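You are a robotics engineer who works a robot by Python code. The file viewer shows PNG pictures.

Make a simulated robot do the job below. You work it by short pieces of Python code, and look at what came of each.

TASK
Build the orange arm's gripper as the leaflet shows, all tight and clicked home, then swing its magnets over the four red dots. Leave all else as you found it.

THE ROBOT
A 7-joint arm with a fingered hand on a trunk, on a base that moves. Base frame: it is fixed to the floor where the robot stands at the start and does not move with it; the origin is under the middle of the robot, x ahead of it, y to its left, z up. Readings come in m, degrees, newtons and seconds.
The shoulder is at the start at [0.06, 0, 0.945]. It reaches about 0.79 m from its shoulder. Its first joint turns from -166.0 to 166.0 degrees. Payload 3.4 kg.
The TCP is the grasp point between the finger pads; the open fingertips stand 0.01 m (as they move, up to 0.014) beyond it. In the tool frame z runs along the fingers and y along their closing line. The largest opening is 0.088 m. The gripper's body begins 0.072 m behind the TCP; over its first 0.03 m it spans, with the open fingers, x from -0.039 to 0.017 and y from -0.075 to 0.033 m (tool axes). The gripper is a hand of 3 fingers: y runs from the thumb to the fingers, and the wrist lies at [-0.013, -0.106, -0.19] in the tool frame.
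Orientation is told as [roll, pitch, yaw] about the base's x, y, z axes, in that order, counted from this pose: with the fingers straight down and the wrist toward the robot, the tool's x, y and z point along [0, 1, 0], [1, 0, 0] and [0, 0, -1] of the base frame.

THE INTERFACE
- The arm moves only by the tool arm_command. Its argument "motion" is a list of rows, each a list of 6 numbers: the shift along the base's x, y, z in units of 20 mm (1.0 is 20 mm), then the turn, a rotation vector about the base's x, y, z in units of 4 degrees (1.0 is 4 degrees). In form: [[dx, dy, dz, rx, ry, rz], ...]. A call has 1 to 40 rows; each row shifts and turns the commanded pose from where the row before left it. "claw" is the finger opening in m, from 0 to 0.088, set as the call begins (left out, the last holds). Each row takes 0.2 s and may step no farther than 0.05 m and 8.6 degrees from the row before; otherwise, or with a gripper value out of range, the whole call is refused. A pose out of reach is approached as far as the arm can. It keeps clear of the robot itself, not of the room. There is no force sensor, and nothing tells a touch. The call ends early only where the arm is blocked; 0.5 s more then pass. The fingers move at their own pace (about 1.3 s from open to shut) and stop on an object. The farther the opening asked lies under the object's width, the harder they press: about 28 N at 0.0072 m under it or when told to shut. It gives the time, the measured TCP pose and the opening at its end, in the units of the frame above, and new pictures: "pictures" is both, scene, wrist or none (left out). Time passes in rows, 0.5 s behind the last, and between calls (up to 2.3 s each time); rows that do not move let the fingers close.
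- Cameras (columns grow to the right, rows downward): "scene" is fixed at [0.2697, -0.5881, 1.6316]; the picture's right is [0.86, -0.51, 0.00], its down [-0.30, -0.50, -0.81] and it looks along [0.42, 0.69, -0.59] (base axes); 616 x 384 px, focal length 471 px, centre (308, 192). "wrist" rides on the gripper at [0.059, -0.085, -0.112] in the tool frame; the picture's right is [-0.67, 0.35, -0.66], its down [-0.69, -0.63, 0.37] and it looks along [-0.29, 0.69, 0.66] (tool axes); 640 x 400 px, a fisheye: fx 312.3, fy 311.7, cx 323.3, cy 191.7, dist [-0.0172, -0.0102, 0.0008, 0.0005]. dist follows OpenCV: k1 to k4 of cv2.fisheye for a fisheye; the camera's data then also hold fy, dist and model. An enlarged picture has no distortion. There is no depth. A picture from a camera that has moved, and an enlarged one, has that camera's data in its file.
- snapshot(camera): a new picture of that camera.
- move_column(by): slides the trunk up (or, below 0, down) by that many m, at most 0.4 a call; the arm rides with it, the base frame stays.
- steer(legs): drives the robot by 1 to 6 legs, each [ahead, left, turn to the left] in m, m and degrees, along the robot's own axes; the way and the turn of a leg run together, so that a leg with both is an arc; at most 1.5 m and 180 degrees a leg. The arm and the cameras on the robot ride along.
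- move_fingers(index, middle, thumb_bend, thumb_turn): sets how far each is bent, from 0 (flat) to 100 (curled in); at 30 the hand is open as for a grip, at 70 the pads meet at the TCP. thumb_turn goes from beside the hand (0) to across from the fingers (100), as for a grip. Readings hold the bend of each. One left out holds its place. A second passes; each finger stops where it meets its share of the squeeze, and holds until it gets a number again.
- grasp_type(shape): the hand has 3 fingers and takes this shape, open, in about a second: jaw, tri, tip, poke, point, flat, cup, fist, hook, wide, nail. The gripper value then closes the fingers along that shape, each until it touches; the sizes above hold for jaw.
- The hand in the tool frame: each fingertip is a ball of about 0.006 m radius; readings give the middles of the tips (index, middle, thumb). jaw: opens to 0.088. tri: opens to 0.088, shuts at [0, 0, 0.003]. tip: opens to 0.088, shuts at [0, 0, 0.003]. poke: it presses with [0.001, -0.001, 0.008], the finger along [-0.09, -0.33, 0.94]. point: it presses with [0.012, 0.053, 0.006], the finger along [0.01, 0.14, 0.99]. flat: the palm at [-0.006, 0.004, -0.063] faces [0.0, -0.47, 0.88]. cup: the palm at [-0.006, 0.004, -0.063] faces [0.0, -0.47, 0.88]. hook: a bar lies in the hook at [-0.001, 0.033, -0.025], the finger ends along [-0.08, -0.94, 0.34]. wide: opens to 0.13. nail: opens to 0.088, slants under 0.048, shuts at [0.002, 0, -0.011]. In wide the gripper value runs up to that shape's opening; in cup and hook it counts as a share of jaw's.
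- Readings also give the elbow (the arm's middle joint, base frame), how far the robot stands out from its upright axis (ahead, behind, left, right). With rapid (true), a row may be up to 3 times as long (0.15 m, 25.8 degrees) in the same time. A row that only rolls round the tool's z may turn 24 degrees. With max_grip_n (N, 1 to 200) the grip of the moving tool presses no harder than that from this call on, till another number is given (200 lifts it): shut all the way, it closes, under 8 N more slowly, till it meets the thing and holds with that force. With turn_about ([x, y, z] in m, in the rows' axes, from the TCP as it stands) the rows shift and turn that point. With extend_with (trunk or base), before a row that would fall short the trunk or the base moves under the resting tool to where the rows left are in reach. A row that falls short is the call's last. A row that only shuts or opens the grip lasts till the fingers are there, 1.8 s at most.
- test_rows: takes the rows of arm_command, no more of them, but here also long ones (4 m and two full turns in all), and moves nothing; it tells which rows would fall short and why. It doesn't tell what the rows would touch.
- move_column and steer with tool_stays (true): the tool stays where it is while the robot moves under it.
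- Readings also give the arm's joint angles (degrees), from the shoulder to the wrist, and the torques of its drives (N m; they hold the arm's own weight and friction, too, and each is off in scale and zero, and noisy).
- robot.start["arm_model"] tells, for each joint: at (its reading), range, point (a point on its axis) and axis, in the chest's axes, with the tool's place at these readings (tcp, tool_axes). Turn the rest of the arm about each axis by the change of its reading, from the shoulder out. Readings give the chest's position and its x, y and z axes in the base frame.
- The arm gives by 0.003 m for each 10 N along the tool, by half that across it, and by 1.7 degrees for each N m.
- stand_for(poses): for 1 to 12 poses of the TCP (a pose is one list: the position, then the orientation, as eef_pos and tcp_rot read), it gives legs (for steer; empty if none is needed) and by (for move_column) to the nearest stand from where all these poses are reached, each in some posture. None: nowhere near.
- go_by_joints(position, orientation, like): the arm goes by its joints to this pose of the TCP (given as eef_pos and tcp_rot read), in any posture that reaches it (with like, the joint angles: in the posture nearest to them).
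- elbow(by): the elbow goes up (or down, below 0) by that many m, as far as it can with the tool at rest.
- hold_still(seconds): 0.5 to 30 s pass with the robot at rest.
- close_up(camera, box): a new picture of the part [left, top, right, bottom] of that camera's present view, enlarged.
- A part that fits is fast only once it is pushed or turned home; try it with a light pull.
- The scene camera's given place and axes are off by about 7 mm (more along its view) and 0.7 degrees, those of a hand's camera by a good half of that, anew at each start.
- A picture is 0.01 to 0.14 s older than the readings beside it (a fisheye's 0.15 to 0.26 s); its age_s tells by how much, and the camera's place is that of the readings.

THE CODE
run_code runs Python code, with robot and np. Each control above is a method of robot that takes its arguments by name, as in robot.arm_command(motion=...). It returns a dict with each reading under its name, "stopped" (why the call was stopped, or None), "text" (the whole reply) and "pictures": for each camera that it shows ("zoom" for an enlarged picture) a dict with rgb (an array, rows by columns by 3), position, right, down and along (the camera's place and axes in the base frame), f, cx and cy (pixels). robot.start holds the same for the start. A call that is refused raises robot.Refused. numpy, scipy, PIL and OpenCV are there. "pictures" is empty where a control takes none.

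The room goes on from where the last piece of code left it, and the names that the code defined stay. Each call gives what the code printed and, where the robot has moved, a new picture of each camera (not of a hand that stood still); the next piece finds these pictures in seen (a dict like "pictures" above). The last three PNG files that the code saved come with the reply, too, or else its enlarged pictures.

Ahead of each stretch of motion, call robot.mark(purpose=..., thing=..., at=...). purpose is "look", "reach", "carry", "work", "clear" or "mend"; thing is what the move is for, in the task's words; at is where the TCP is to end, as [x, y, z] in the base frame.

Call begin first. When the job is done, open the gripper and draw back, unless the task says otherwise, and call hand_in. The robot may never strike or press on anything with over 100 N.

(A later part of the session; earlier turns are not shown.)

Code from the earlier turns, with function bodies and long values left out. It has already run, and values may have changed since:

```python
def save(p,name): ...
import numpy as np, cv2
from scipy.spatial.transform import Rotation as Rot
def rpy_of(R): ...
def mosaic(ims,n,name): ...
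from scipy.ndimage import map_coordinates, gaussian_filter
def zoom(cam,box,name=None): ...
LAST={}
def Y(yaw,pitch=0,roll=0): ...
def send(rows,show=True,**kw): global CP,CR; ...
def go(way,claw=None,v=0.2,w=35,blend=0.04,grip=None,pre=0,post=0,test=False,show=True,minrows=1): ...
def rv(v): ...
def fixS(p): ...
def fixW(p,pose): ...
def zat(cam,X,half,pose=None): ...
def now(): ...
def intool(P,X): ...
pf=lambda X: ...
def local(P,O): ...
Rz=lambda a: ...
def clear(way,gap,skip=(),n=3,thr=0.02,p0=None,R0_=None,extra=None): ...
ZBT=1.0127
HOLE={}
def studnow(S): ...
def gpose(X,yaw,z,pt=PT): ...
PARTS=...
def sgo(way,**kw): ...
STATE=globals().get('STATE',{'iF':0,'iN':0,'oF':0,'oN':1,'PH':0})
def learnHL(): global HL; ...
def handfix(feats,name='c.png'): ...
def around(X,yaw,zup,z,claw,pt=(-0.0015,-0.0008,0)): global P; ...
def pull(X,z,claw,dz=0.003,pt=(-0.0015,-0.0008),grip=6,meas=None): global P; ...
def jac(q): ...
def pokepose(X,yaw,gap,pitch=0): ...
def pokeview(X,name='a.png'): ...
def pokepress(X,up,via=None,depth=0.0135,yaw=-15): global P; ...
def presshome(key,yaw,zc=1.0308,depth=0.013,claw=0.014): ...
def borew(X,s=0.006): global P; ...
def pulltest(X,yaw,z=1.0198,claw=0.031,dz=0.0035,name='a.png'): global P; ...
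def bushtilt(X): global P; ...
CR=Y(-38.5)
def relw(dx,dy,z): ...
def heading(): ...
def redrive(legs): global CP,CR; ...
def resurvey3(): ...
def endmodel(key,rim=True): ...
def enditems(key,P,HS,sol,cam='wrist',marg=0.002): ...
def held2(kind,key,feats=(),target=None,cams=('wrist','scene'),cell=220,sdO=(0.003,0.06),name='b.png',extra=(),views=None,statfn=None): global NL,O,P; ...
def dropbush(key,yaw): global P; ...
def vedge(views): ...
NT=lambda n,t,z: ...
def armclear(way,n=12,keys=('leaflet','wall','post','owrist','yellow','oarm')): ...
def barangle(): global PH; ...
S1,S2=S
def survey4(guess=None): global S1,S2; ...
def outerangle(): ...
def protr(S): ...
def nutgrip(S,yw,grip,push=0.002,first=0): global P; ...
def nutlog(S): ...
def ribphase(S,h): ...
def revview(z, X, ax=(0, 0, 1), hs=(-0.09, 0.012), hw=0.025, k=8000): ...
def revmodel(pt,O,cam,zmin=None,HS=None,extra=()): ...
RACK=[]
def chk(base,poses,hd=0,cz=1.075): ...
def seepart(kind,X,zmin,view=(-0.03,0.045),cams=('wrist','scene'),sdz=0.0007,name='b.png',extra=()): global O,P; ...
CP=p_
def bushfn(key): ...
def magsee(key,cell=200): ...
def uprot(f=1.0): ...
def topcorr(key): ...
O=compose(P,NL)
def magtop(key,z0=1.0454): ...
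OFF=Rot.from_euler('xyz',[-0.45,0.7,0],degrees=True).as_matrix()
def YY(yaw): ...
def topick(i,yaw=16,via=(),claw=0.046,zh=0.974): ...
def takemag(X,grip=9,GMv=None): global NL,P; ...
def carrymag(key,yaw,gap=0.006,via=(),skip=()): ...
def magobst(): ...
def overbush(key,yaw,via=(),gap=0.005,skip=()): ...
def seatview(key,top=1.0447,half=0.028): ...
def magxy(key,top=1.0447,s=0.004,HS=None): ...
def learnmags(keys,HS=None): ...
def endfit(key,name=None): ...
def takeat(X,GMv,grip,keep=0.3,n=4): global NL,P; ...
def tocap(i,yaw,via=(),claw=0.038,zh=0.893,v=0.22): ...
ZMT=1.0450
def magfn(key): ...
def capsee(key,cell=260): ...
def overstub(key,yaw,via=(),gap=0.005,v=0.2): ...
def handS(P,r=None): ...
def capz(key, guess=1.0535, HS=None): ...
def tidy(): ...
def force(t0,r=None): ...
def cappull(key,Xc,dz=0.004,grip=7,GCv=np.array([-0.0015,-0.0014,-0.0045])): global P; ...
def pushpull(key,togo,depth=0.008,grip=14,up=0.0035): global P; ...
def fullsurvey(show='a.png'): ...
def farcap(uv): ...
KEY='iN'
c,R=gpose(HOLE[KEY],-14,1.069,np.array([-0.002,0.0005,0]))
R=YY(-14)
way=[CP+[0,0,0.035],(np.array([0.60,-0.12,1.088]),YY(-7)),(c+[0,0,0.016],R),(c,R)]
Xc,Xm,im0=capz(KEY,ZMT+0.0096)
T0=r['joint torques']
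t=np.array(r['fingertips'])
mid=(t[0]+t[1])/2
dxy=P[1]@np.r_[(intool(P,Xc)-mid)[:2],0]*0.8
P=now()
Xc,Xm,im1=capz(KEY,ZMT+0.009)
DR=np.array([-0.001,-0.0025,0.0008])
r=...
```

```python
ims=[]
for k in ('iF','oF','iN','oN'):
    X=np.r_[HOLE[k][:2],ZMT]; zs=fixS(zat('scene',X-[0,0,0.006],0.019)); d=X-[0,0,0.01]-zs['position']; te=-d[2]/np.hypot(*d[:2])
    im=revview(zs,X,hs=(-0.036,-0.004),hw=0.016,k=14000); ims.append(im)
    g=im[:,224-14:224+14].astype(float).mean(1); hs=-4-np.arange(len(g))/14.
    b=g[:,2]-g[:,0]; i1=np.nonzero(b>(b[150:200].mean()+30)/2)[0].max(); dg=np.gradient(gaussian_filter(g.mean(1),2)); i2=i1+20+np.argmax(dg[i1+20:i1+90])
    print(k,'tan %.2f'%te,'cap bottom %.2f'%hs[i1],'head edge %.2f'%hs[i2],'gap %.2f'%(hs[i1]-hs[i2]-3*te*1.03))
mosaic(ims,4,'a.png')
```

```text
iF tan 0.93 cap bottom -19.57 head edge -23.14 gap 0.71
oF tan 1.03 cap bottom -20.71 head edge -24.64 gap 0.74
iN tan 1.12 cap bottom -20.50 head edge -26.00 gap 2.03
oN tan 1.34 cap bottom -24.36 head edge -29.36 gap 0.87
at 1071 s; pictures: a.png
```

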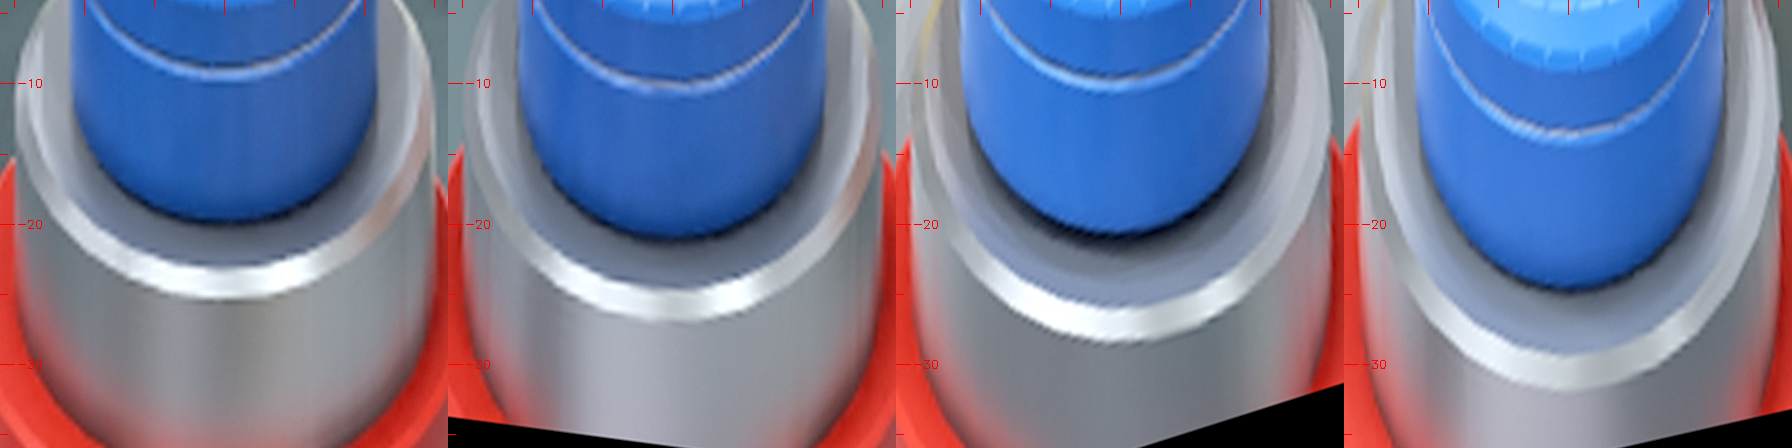

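```python
XS=X.copy(); KEY='iN'; YW=-26
Xc=np.r_[HOLE[KEY][:2],ZMT+0.0096]
c,R=gpose(Xc,YW,1.066,np.array([-0.0015,-0.0014,0])); R=YY(YW)
way=[CP+[0,0,0.03],(np.array([0.58,0.04,1.085]),YY(-12)),(np.array([0.585,-0.13,1.09]),YY(-16)),(c+[0,0,0.018],R),(c,R)]
clear(way,0.038,thr=0.03,skip=('dowel',)); armclear(way)
robot.mark(purpose='mend',thing='cap',at=np.r_[c[:2],1.047].tolist())
r=sgo(way,claw=0.038,v=0.2,blend=0.025,post=2,show=False)
P=now(); SHR=0.0028
NL=local(P,(Xc,np.eye(3))); e=capsee(KEY,cell=300); Xc=O[0].copy(); print((intool(P,Xc)*1000).round(1),r['joint torques']); T0=r['joint torques']
```

```text
clearance: [('topiN', 9, 'thumb', 0.98), ('rack4', 13, 'thumb', 0.0), ('topiF', 21, 'middle', 0.47)]
arm clearance {} q end [-93. -60. -82.  94. -83.  67.  42.] elbow [ 0.251 -0.215  1.212]
 joint dP [-0.03  0.06  0.12] dO [ 0.07 -0.03  0.07] [ 0.   0.3 -2.3] res [0.07, 0.1, 0.03]
 pre [ 0.4  1.9 -0.4] top [ 0.6557 -0.2165  1.0545] tilt [ 0.7 -0. ] in tool [-1.4  0.7 10.7] err [-0.9  1.  -0.8]
 bottom rel target mm [-0.27  0.36 -8.49]
[-1.4  0.7 10.7] [-0.24, 8.03, 5.18, -2.53, -0.28, -0.43, 0.03]
at 1075 s; pictures: scene, wrist, b.png
```

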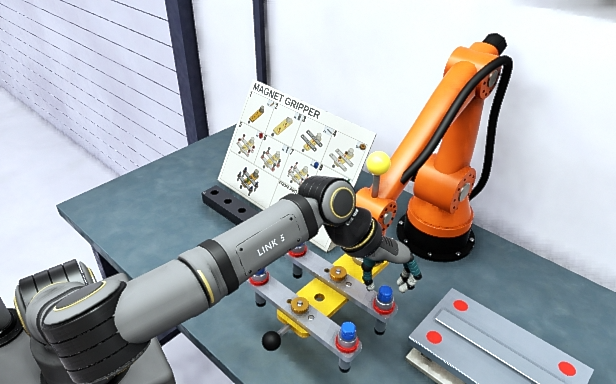

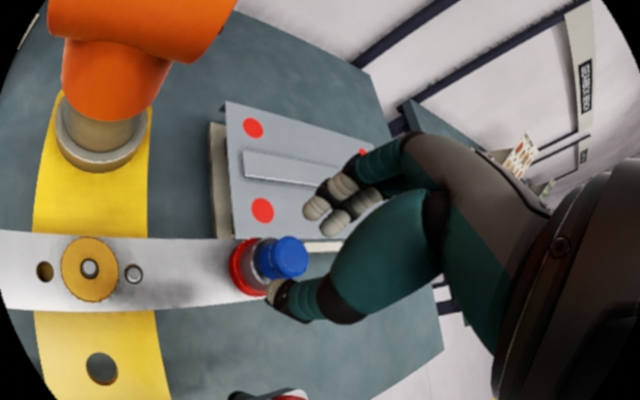

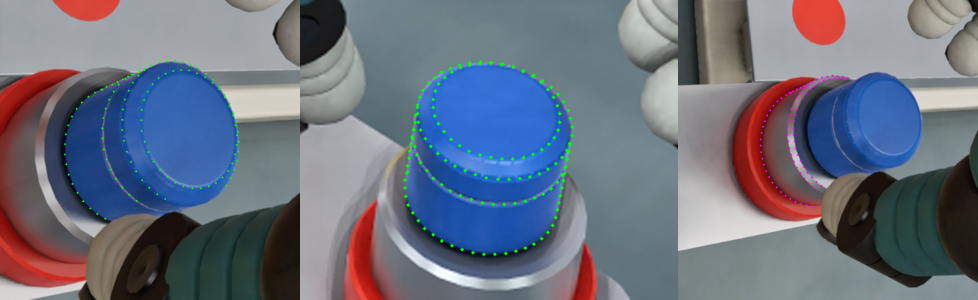

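```python
DW3=fixW(zoom('wrist',(215,85,385,255)),P)
d=P[1]@(intool(P,Xc)-np.array([-0.002,-0.0005,-0.0068])); d[:2]*=0.7
r=sgo([CP+[d[0],d[1],-0.003],CP+d],v=0.04,blend=0.002,show=False)
r=send([[0]*6]*4,claw=0.0,max_grip_n=16,show=False); P=now(); print(P[0],r['fingertips'])
view=lambda:fixS(zat('scene',np.r_[HOLE[KEY][:2],ZMT-0.008],0.034))['rgb'][:,86:530]
i0=view()
def tilt(deg,pz,dz=0,v=0.02):
    ax=CR[:,0].copy(); ax[2]=0; ax/=np.linalg.norm(ax); Rw=rv(-ax*np.radians(deg)); pv=np.r_[HOLE[KEY][:2],pz]
    d=pv+Rw@(P[0]-pv)-P[0]; return go([(CP+d+[0,0,dz],Rw@CR)],v=v,w=8,post=2,show=False)
print(rpy_of(rv(-CR[:,0]*np.radians(8))@CR).round(1))
r=tilt(8,1.036,0.0015); P=now(); print(P[0],r['tcp_rot'],r['fingertips'],force(T0)[0]); i1=view()
mosaic([i0,i1],2,'a.png')
```

```text
[ 0.6572 -0.2147  1.0479] [[0.0062, 0.0079, 0.0031], [-0.0102, 0.013, 0.0027], [0.0016, -0.0143, 0.0017]]
[ -0.7  -7.6 -25.9]
[ 0.6555 -0.2149  1.0485] [-0.6, -8.4, -25.4] [[0.0047, 0.0094, 0.003], [-0.0092, 0.0115, 0.0026], [0.0016, -0.0143, 0.0017]] [ 2.3 -2.5  0.4]
at 1081 s; pictures: scene, wrist, a.png
```

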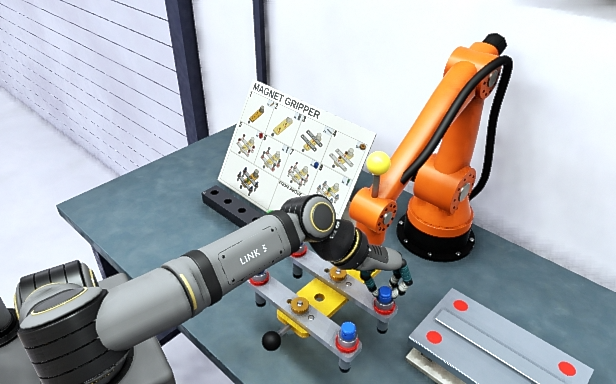

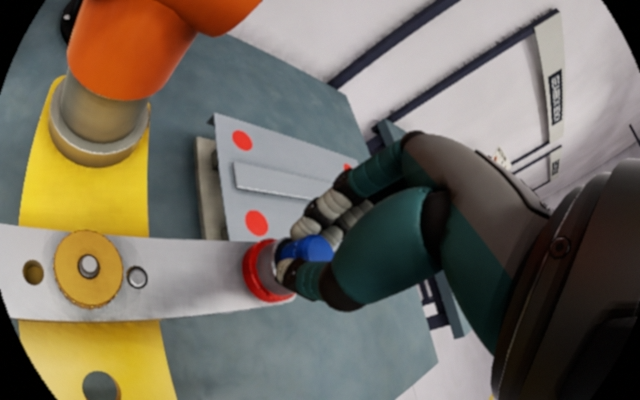

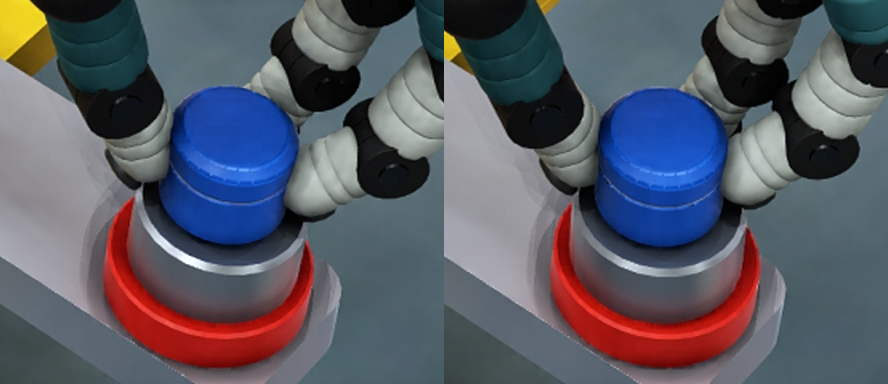

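```python
r=go([CP+[0,0,0.004]],v=0.015,post=2,show=False); P=now(); print(P[0],((P[0]-CP)*1000).round(1),r['fingertips'],force(T0)[0],r['joint torques']); i2=view()
mosaic([i0,i1,i2],3,'a.png')
```

```text
[ 0.6562 -0.2156  1.054 ] [ 0.3 -0.4  0. ] [[0.0041, 0.0069, 0.0027], [-0.0107, 0.0111, 0.0029], [0.0002, -0.013, 0.0021]] [ 2.8 -2.6  0.7] [0.54, 7.08, 5.78, -4.01, -0.69, -0.48, -0.02]
at 1082 s; pictures: scene, wrist, a.png
```

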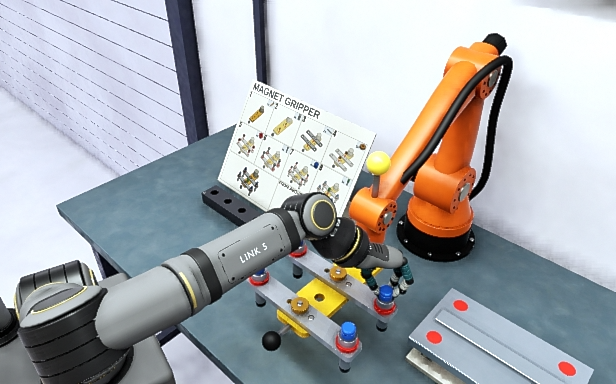

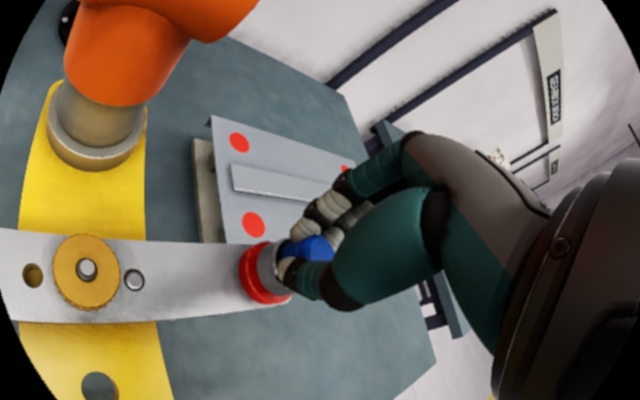

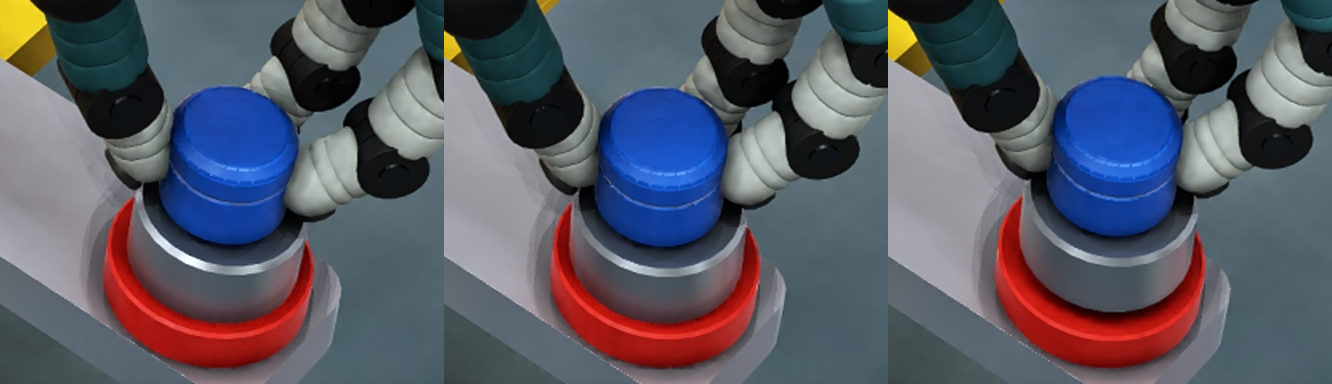

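```python
sd=-CR[:,1].copy(); sd[2]=0; sd/=np.linalg.norm(sd); print(sd)
r=go([CP+[0,0,0.024]+0.001*sd],v=0.04,post=1,show=False); P=now(); print(P[0],((P[0]-CP)*1000).round(1),r['fingertips'],force(T0)[0],r['joint torques']); T1=r['joint torques']
view=lambda:fixS(zat('scene',np.r_[HOLE[KEY][:2],ZMT+0.006],0.05))['rgb'][:,136:480]
i0=view()
r=go([CP+[0,0,0.002]+0.004*sd,CP+[0,0,0.007]+0.0055*sd],v=0.012,blend=0.001,post=2,show=False); P=now(); print(P[0],((P[0]-CP)*1000).round(1),r['fingertips'],force(T1)[0],r['joint torques'])
i1=view(); mosaic([i0,i1],2,'a.png'); print(((studnow(S1)-S1)*1000).round(1))
```

```text
[-0.8988  0.4384  0.    ]
[ 0.6556 -0.2155  1.0781] [ 0.6 -0.7  0.2] [[0.0048, 0.0073, 0.0028], [-0.0091, 0.0131, 0.0032], [0.0008, -0.0127, 0.0021]] [ 3.4 -1.8  1.7] [-0.37, 7.7, 6.12, -4.11, -0.53, -0.58, -0.03]
[ 0.6505 -0.2128  1.0848] [ 0.4 -0.4 -0.2] [[0.0051, 0.0061, 0.0023], [-0.0096, 0.0134, 0.0028], [-0.0012, -0.0131, 0.0014]] [-0.2  0.1 -1.2] [-0.13, 6.94, 5.92, -3.67, -0.46, -0.56, 0.02]
[ 0.1 -0.2  0. ]
at 1085 s; pictures: scene, wrist, a.png
```

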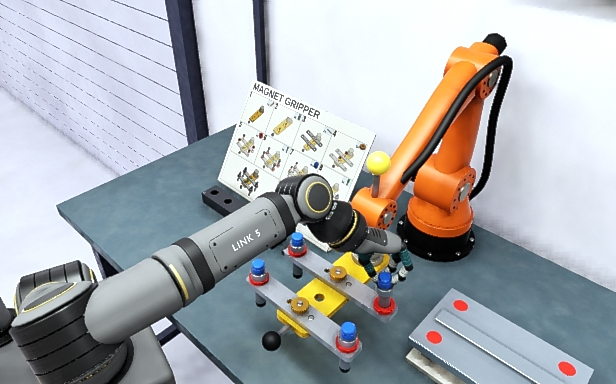

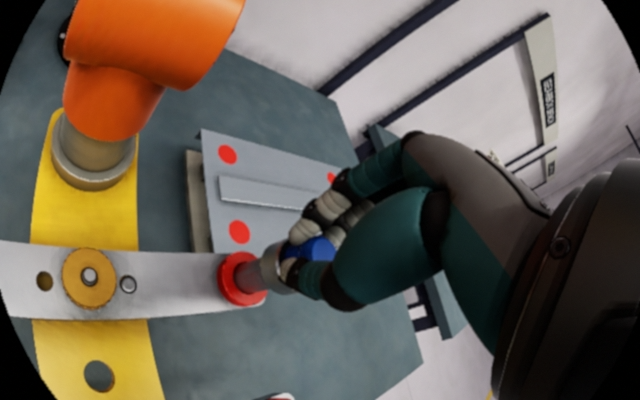

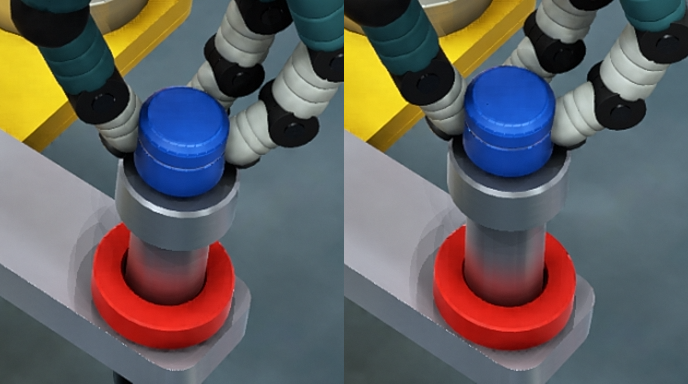

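```python
r=go([CP+[0,0,0.001]+0.0035*sd,CP+[0,0,0.005]+0.0045*sd],v=0.010,blend=0.001,post=2,show=False); P=now(); print(P[0],((P[0]-CP)*1000).round(1),r['fingertips'],force(T1)[0],r['joint torques'])
i2=view(); zw=fixW(zat('wrist',np.r_[HOLE[KEY][:2],1.04],0.05,P),P); mosaic([i1,i2,cv2.resize(zw['rgb'],(344,384))],3,'a.png'); print(((studnow(S1)-S1)*1000).round(1))
```

```text
[ 0.6456 -0.2106  1.0899] [-0.5 -0.2 -0.1] [[0.0051, 0.0061, 0.0023], [-0.0083, 0.0129, 0.0029], [-0.0004, -0.0132, 0.0022]] [-2.   0.4 -1.1] [0.2, 6.94, 5.85, -3.41, -0.36, -0.42, -0.01]
[ 0.1 -0.1  0. ]
at 1087 s; pictures: scene, wrist, a.png
```

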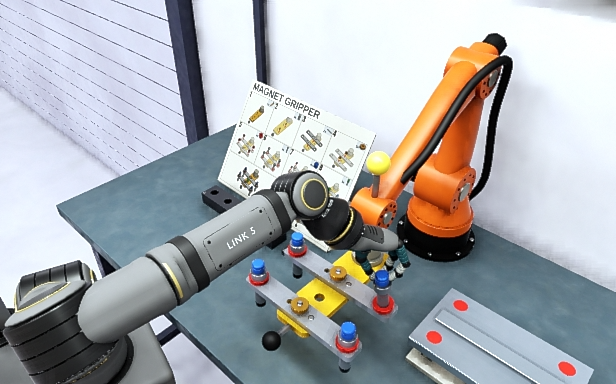

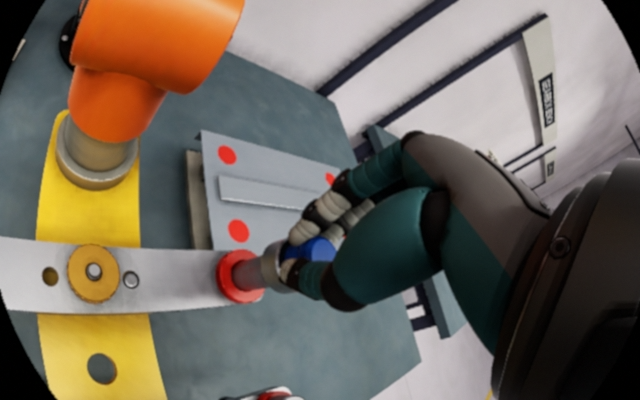

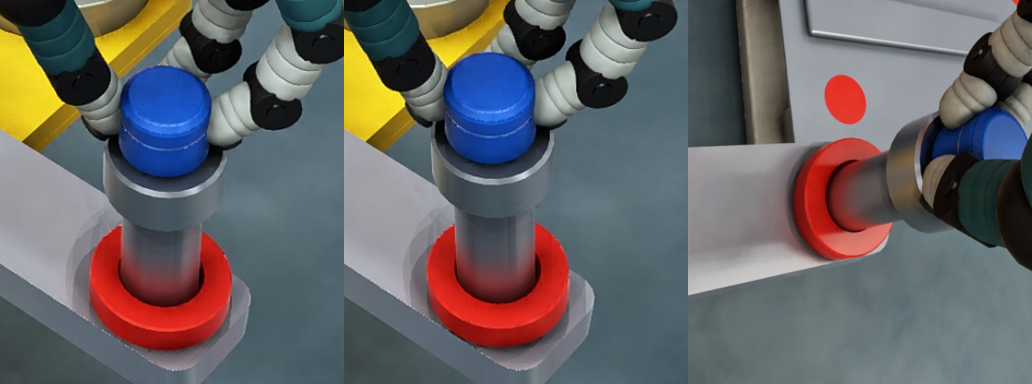

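```python
c,R=gpose(HOLE[KEY],YW,1.05,np.array([-0.002,-0.0005,0])); R=YY(YW)
r=sgo([(np.r_[c[:2],CP[2]-0.004],Rot.from_matrix(np.array([CR,R])).mean().as_matrix()),(np.r_[c[:2],1.065],R),(np.r_[c[:2],1.0495],R)],v=0.035,w=10,blend=0.003,post=2,show=False); P=now(); print(P[0],((P[0]-CP)*1000).round(1),r['fingertips'],force(T0)[0])
view=lambda:fixS(zat('scene',np.r_[HOLE[KEY][:2],ZMT-0.008],0.034))['rgb'][:,86:530]
i0=view(); zw=fixW(zat('wrist',np.r_[HOLE[KEY][:2],1.035],0.03,P),P); mosaic([i0,cv2.resize(zw['rgb'],(444,384))],2,'a.png')
e=capsee(KEY)
```

```text
[ 0.6573 -0.2145  1.0494] [ 1.3  0.5 -0.1] [[0.0051, 0.0061, 0.0023], [-0.0079, 0.0138, 0.0027], [0.0014, -0.012, 0.0009]] [-0.8 -0.9  1.4]
 joint dP [-0.21 -0.03  0.4 ] dO [ 0.01 -0.2   0.11] [-0.2  0.1  0. ] res [0.16, 0.17, 0.15]
 pre [-1.5  0.2 -0.1] top [ 0.6559 -0.2173  1.038 ] tilt [ 6.3 -2.1] in tool [-2.2  1.7 12. ] err [-0.7  0.5  0.5]
 bottom rel target mm [ -1.8    0.2  -24.88]
at 1089 s; pictures: scene, wrist, a.png, b.png
```

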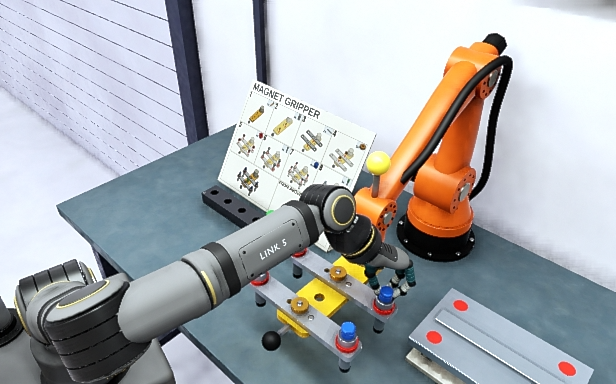

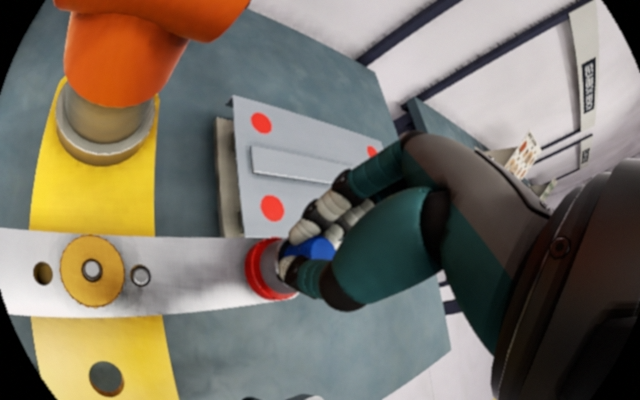

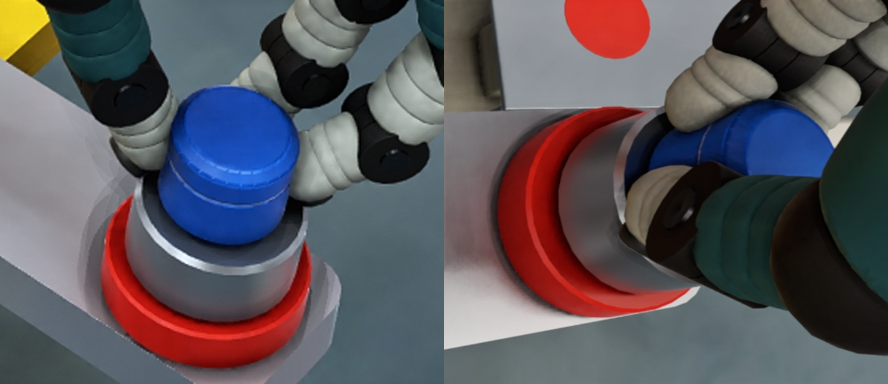

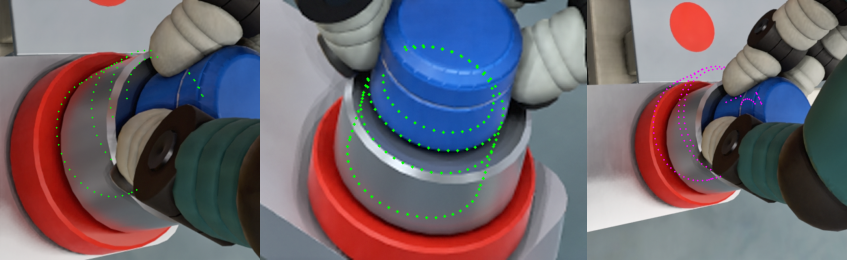

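```python
NL=local(P,(np.r_[HOLE[KEY][:2],ZMT+0.0096],np.eye(3)))
r=go([np.r_[CP[:2],1.0365]],v=0.02,post=2,show=False); P=now(); print(P[0],((P[0]-CP)*1000).round(1),r['fingertips'],force(T0)[0])
i1=view(); zw=fixW(zat('wrist',np.r_[HOLE[KEY][:2],1.035],0.03,P),P); SHR=0.001; Xc,Xm,_=capz(KEY,ZMT+0.0096); tidy(); mosaic([i0,i1,cv2.resize(zw['rgb'],(444,384))],3,'a.png')
```

```text
[ 0.6575 -0.2131  1.0444] [1.5 1.9 7.9] [[0.0051, 0.0061, 0.0023], [-0.0082, 0.012, 0.0024], [0.0026, -0.0126, 0.0009]] [ -5.4  -2.4 -13.1]
  magnet moved [-1.06 -1.06] cap top over stub top 9.65 cap xy [-0.09  0.1 ]
at 1091 s; pictures: scene, wrist, a.png
```

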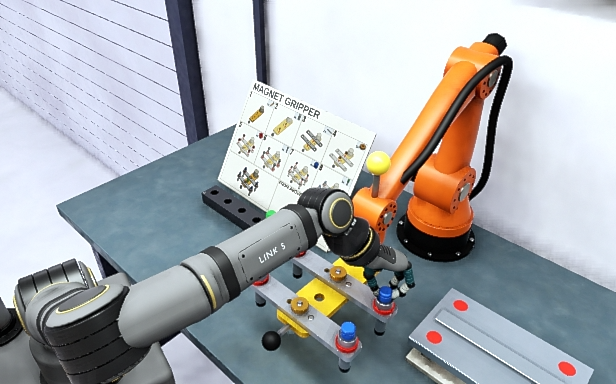

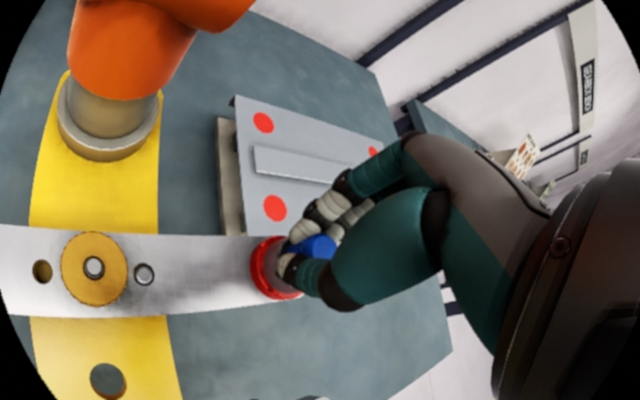

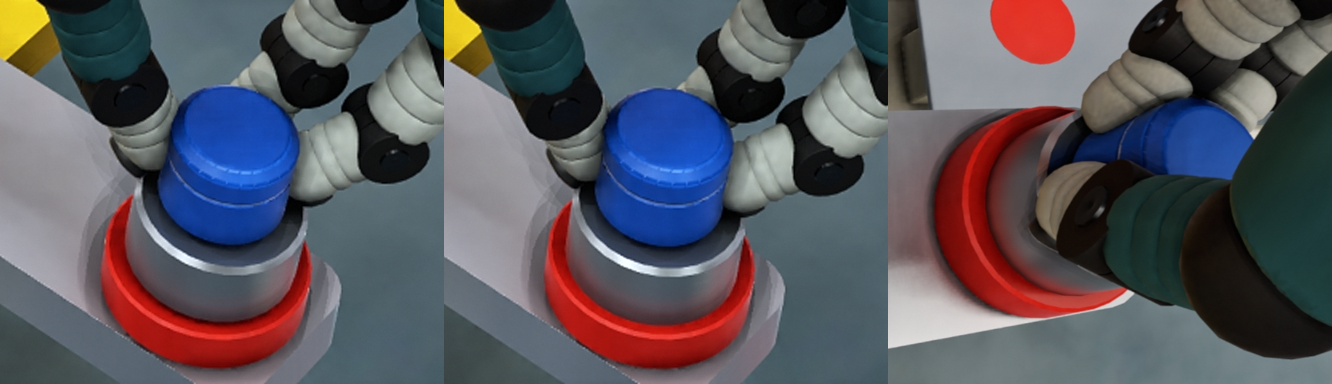

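```python
r=send([[0,0,0.0045/0.02,0,0,0]]*2+[[0]*6],claw=0.034,show=False); P=now(); print(P[0],r['fingertips'])
Xc,Xm,i0=capz(KEY,ZMT+0.0096); HOLE[KEY]=np.r_[Xm[:2],ZBT]; SHR=0.0028; NL=local(P,(Xc,np.eye(3))); e=capsee(KEY); Xc=O[0].copy()
d=P[1]@(intool(P,Xc)-np.array([-0.0015,-0.0008,-0.0100])); d[:2]*=0.7; print(d)
r=send([np.r_[d/0.02,0,0,0].tolist()]+[[0]*6]*3,claw=0.0,max_grip_n=14,show=False); P=now(); print(P[0],((P[0]-CP)*1000).round(1),r['fingertips'],force(T0)[0])
i1=view(); zw=fixW(zat('wrist',np.r_[HOLE[KEY][:2],1.038],0.028,P),P); tidy(); mosaic([i0,i1,cv2.resize(zw['rgb'],(444,384))],3,'a.png')
```

```text
[ 0.6562 -0.2166  1.0445] [[0.0053, 0.0269, 0.0036], [-0.0085, 0.023, 0.0033], [-0.0003, -0.0234, 0.0021]]
  magnet moved [-0.12 -1.26] cap top over stub top 9.69 cap xy [-0.14  0.15]
 joint dP [-0.06  0.04  0.11] dO [-0.05 -0.06  0.07] [ 0.1 -0.   2.2] res [0.05, 0.14, 0.04]
 pre [0.5 1.5 0. ] top [ 0.6556 -0.2178  1.0544] tilt [0.4 0.1] in tool [-3.   0.2 -9.8] err [ 0.8 -0.1 -0.9]
 bottom rel target mm [-0.12  0.33 -8.58]
[ 0.0002 -0.0012 -0.0002]
[ 0.6574 -0.2166  1.0447] [ 1.3 -0.3 -0.6] [[0.0048, 0.0118, 0.004], [-0.0084, 0.0151, 0.0037], [-0.0001, -0.0168, 0.0029]] [-0.7 -0.1 -1.5]
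at 1094 s; pictures: scene, wrist, b.png, a.png
```

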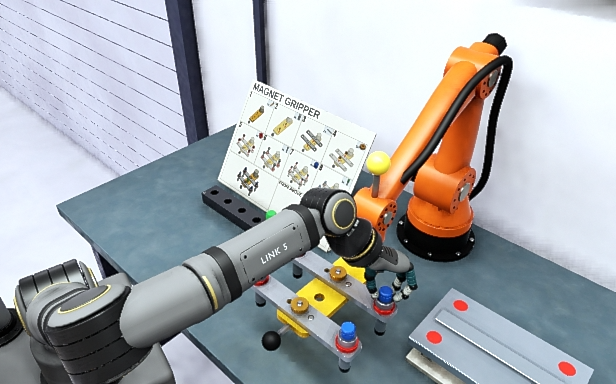

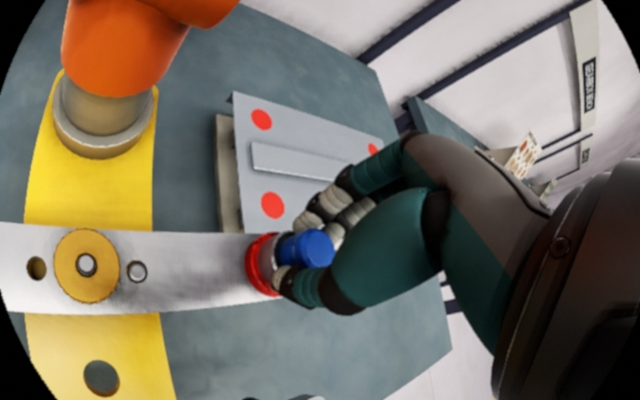

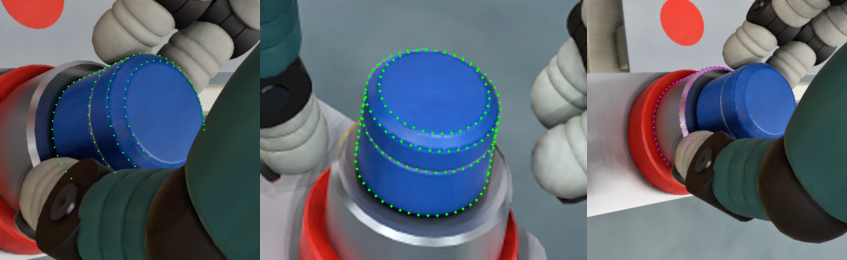

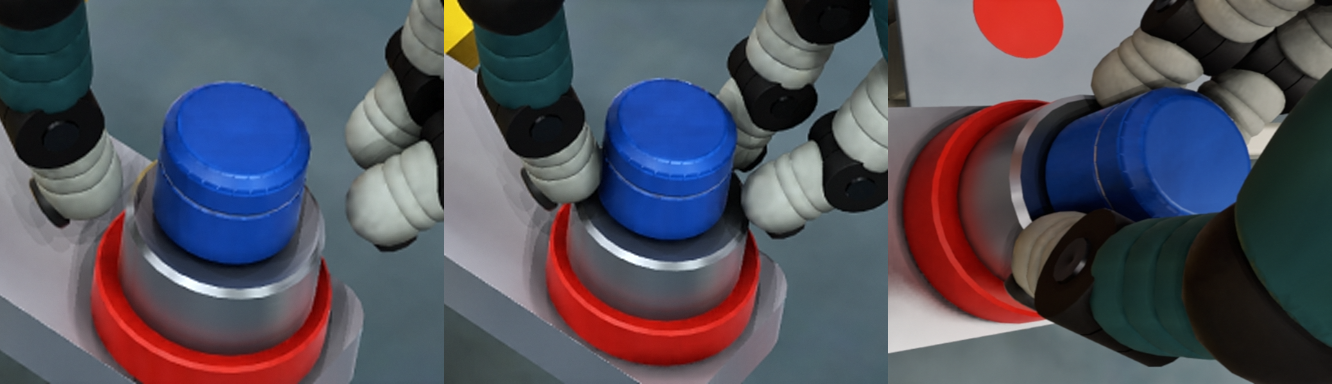

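```python
r=send([[0,0,0.001/0.02,0,0,0]]+[[0]*6]*2,max_grip_n=22,show=False); P=now(); print(P[0],((P[0]-CP)*1000).round(1),r['fingertips'],force(T0)[0]); i0=view()
r=go([CP+[0,0,-0.011]],v=0.02,post=2,show=False); P=now(); print(P[0],((P[0]-CP)*1000).round(1),r['fingertips'],force(T0)[0])
i1=view(); zw=fixW(zat('wrist',np.r_[HOLE[KEY][:2],1.038],0.028,P),P); SHR=0.001; Xc,Xm,_=capz(KEY,ZMT+0.0096); tidy(); mosaic([i0,i1,cv2.resize(zw['rgb'],(444,384))],3,'a.png')
```

```text
[ 0.6567 -0.2155  1.0473] [0.6 0.7 1. ] [[0.0043, 0.0025, -0.0001], [-0.0094, 0.0111, 0.0019], [0.0034, -0.0054, -0.0001]] [-3.1 -2.3 -3.1]
[ 0.6601 -0.2126  1.0432] [4.  3.7 7.9] [[0.0046, 0.0019, 0.001], [-0.0091, 0.009, 0.0026], [0.0056, -0.0044, -0.0001]] [-11.7  -4.  -14.5]
  magnet moved [-1.38  0.66] cap top over stub top 9.35 cap xy [ 0.01 -0.01]
at 1097 s; pictures: scene, wrist, a.png
```

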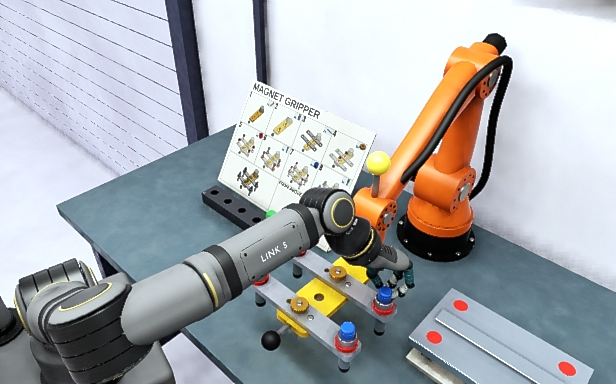

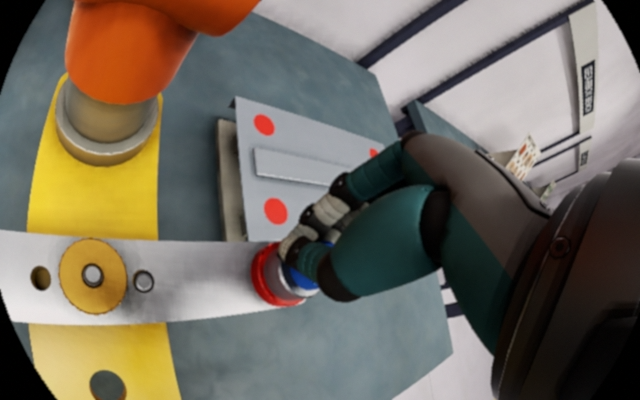

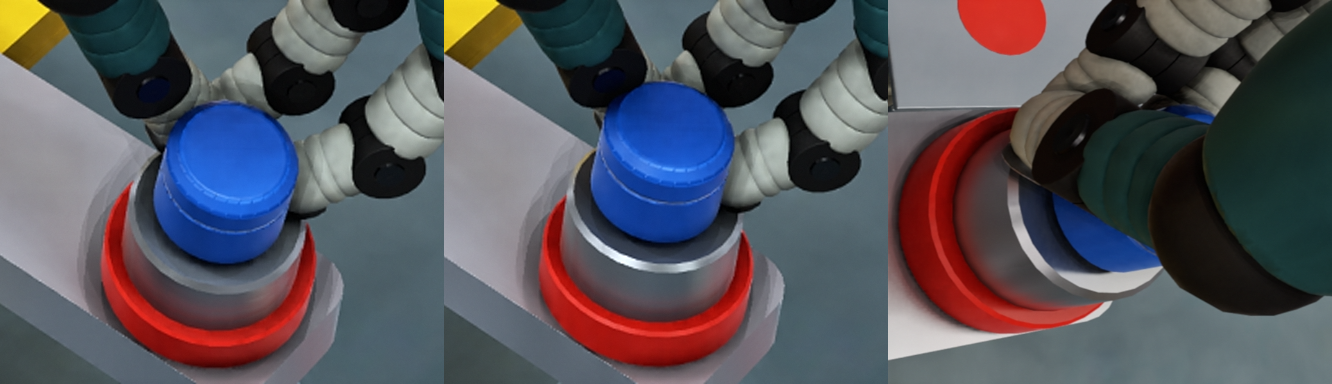

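```python
r=go([CP+[0,0,0.012]],v=0.03,claw=0.036,show=False); r=go([CP+[0,0,0.02]],v=0.05,post=2,show=False); P=now(); print(P[0],((P[0]-CP)*1000).round(1),r['fingertips'])
SHR=0.001; Xc,Xm,i0=capz(KEY,ZMT+0.0096); HOLE[KEY]=np.r_[Xm[:2],ZBT]; SHR=0.0028; NL=local(P,(Xc,np.eye(3))); e=capsee(KEY,cell=330); tidy()
print(((studnow(S1)-S1)*1000).round(1),(pf(Xm)*1000).round(1))
zw=fixW(zat('wrist',HOLE['ib'],0.03,P),P); mosaic([i0,cv2.resize(zw['rgb'],(444,384))],2,'a.png')
```

```text
[ 0.655  -0.2149  1.0683] [-1.1  1.3  1. ] [[0.0053, 0.0236, 0.0033], [-0.0085, 0.0233, 0.0033], [0.0002, -0.025, 0.0024]]
  magnet moved [-0.85  0.53] cap top over stub top 9.58 cap xy [ 0.08 -0.08]
 joint dP [ 0.02 -0.03 -0.06] dO [-0.02 -0.04  0.01] [ 0.2 -0.1 -1.6] res [0.08, 0.11, 0.04]
 pre [ 1.5  1.2 -0.5] top [ 0.6552 -0.2176  1.0545] tilt [ 0.7 -0.2] in tool [-3.8  0.3 12.9] err [0.5 2.3 0.1]
 bottom rel target mm [ 0.24  0.05 -8.53]
[-0.2  0.8  0. ] [  50.6  -99.5 1045. ]
at 1100 s; pictures: scene, wrist, b.png, a.png
```

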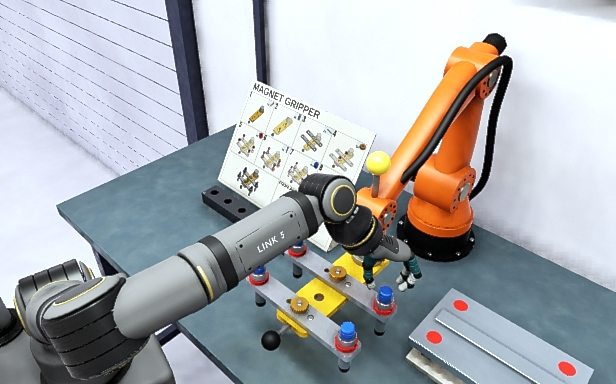

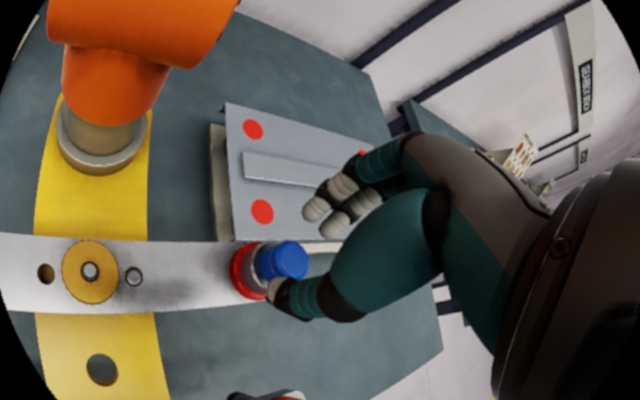

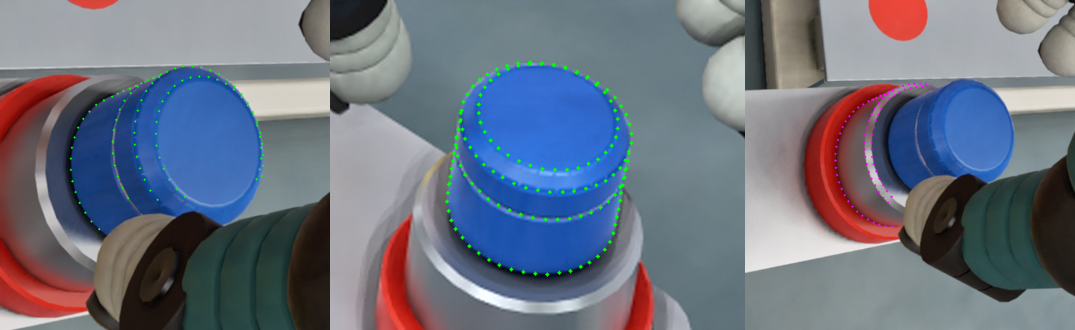

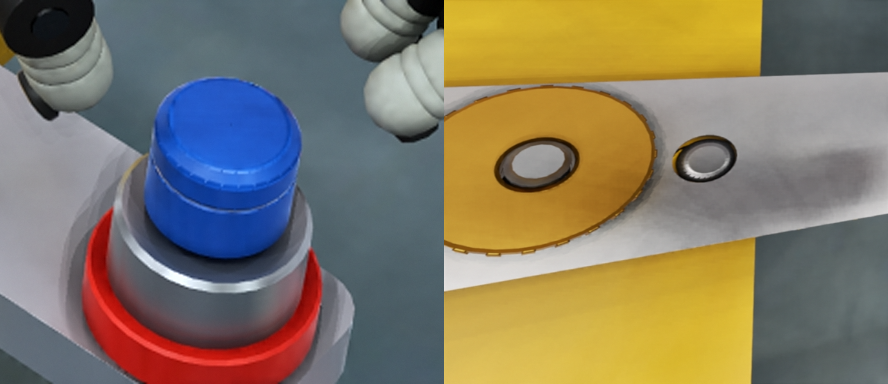

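```python
R=OFF@Y(YW,-13); Rn=Y(YW,-13); fw=Rz(YW)@np.array([1.,0,0]); lf=Rz(YW)@np.array([0,1.,0])
th=np.array([0,-0.0195,0.002])     # thumb ball in the tool at claw 0.026
tb=np.r_[HOLE[KEY][:2],0]-0.0178*fw+0.0018*lf+[0,0,1.0425]
err=np.array([0.0008,0.0012,0.0])
c=tb-Rn@th-err; print(c,(Rn@np.array([-0.002,0.019,0.003])+c+err-np.r_[HOLE[KEY][:2],0]).round(4))
way=[(c+[0,0,0.02],R),(c,R)]
clear(way,0.026,thr=0.03,skip=('dowel','topiN')); armclear(way)
r=sgo(way,claw=0.026,v=0.035,w=15,blend=0.003,post=2,show=False); P=now(); print(P[0],r['tcp_rot'],r['fingertips'],r['joint torques']); T0=r['joint torques']
NL=local(P,(np.r_[HOLE[KEY][:2],ZMT+0.0096],np.eye(3))); e=capsee(KEY,cell=330)
t=np.array(r['fingertips']); W=P[0]+t@P[1].T-np.r_[HOLE[KEY][:2],1.035]; print('tips fw,lf,z mm',(np.c_[W@fw,W@lf,W[:,2]]*1000).round(1))
i0=view(); zw=fixW(zat('wrist',np.r_[HOLE[KEY][:2],1.038],0.03,P),P); mosaic([i0,cv2.resize(zw['rgb'],(384,384))],2,'a.png')
```

```text
[ 0.6554 -0.2175  1.0488] [ 0.0178 -0.0089  1.0502]
clearance: [('barIn', 23, 'thumb', 0.91)]
arm clearance {} q end [-82. -56. -84. 110. -97.  50.  57.] elbow [ 0.212 -0.214  1.226]
[ 0.6561 -0.2197  1.0481] [-0.8, -13.2, -24.9] [[0.0052, 0.019, 0.0028], [-0.0085, 0.0186, 0.0028], [-0.0006, -0.0205, 0.0019]] [-0.39, 6.3, 5.12, -3.27, -0.33, -0.37, 0.04]
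 joint dP [-0.13  0.19  0.26] dO [0.07 0.02 0.05] [-0.1  0.   0.6] res [0.08, 0.13, 0.03]
 pre [0.6 2.3 0.5] top [ 0.6552 -0.2176  1.0544] tilt [0.2 0.2] in tool [-1.   0.3 -5.3] err [1.  0.4 0.3]
 bottom rel target mm [ 0.35 -0.03 -8.6 ]
tips fw,lf,z mm [[ 20.3   6.7  15.7]
 [ 20.2  -7.   15.8]
 [-18.2   0.2   7.6]]
at 1102 s; pictures: scene, wrist, b.png, a.png
```

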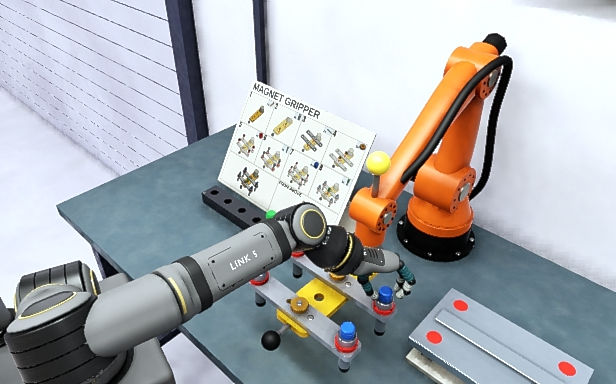

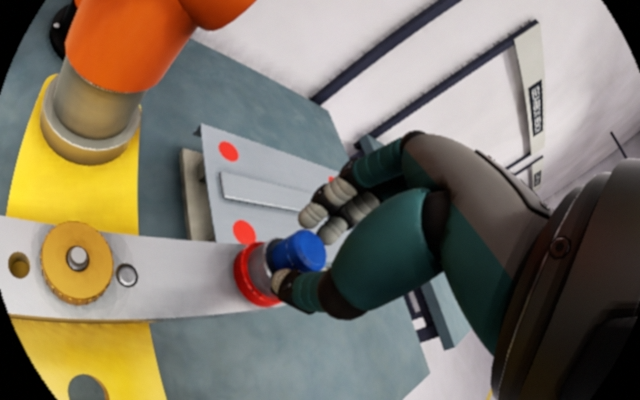

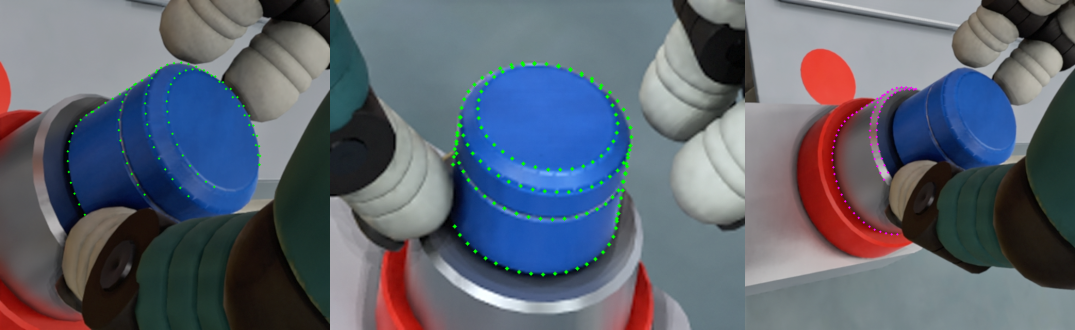

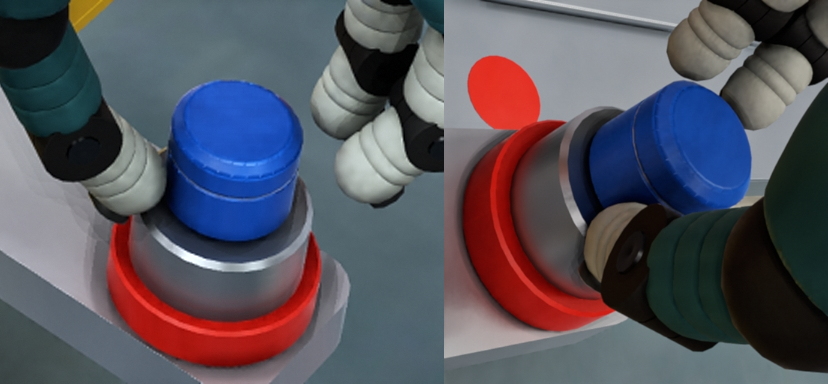

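```python
def tipsrel():
    t=np.array(LAST['fingertips']); W=P[0]+t@P[1].T-np.r_[HOLE[KEY][:2],1.035]; return (np.c_[W@fw,W@lf,W[:,2]]*1000).round(1).tolist()
def look2(name='a.png',pre=()):
    i=view(); zw=fixW(zat('wrist',np.r_[HOLE[KEY][:2],1.038],0.03,P),P); mosaic(list(pre)+[i,cv2.resize(zw['rgb'],(444,384))],len(pre)+2,name); return i
r=go([CP+0.0013*fw+[0,0,-0.001],CP+0.0013*fw+[0,0,-0.0095]],v=0.015,blend=0.001,post=2,show=False); P=now(); print(P[0],((P[0]-CP)*1000).round(1),tipsrel(),force(T0)[0])
i0=look2()
```

```text
[ 0.6568 -0.2184  1.0397] [ 0.3 -0.3  0.4] [[21.3, 5.8, 6.2], [21.1, -7.9, 6.3], [-17.7, 0.5, -3.0]] [-0.1 -0.8 -0.1]
at 1104 s; pictures: scene, wrist, a.png
```

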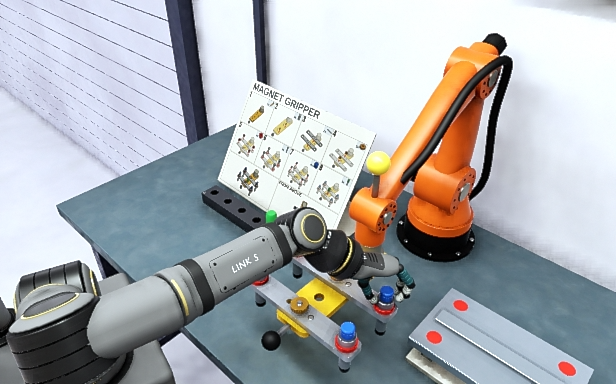

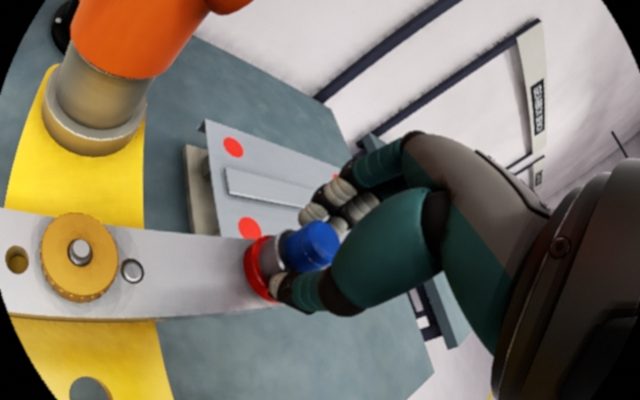

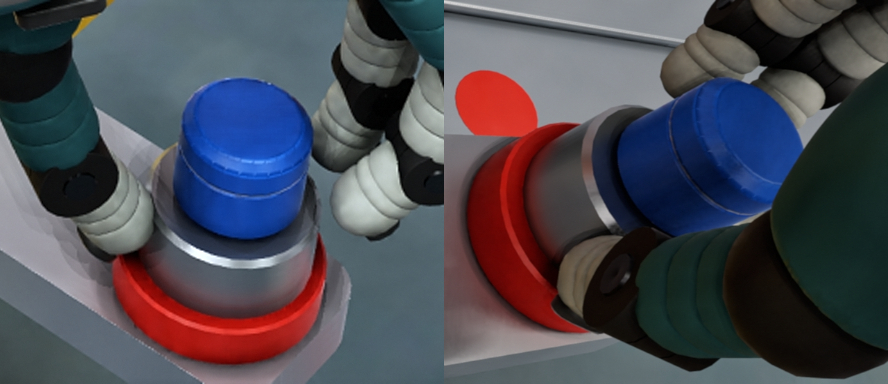

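```python
r=send([[0,0,-0.0008/0.02,0,0,0]]+[[0]*6]*3,claw=0.0,max_grip_n=12,show=False); P=now(); print(P[0],((P[0]-CP)*1000).round(1),tipsrel(),force(T0)[0])
i0=view()
def tilt2(deg,pv,dz=0):
    Rw=rv(-lf*np.radians(deg)); d=pv+Rw@(P[0]-pv)-P[0]; way=[(CP+d+[0,0,dz],Rw@CR)]
    clear(way,0.026,thr=0.02,skip=('dowel','topiN'))
    return sgo(way,v=0.02,w=8,post=2,show=False)
r=tilt2(8,np.r_[HOLE[KEY][:2],1.036]+0.002*fw); P=now(); print(P[0],r['tcp_rot'],((P[0]-CP)*1000).round(1),tipsrel(),force(T0)[0])
i1=look2(pre=[i0])
```

```text
[ 0.6568 -0.2186  1.0402] [ 0.3 -0.5  1.7] [[15.0, 5.8, 4.9], [15.6, -8.7, 4.9], [-16.7, -0.2, -2.8]] [-2.8  0.3 -0. ]
clearance: [('barIn', 10, 'thumb', 0.83)]
[ 0.6552 -0.2166  1.0395] [-0.6, -20.8, -25.3] [-0.9  1.2  1. ] [[13.6, 7.6, 6.8], [13.7, -9.4, 5.8], [-16.3, -0.3, -3.3]] [ 3.2 -1.1 -2.5]
at 1108 s; pictures: scene, wrist, a.png
```

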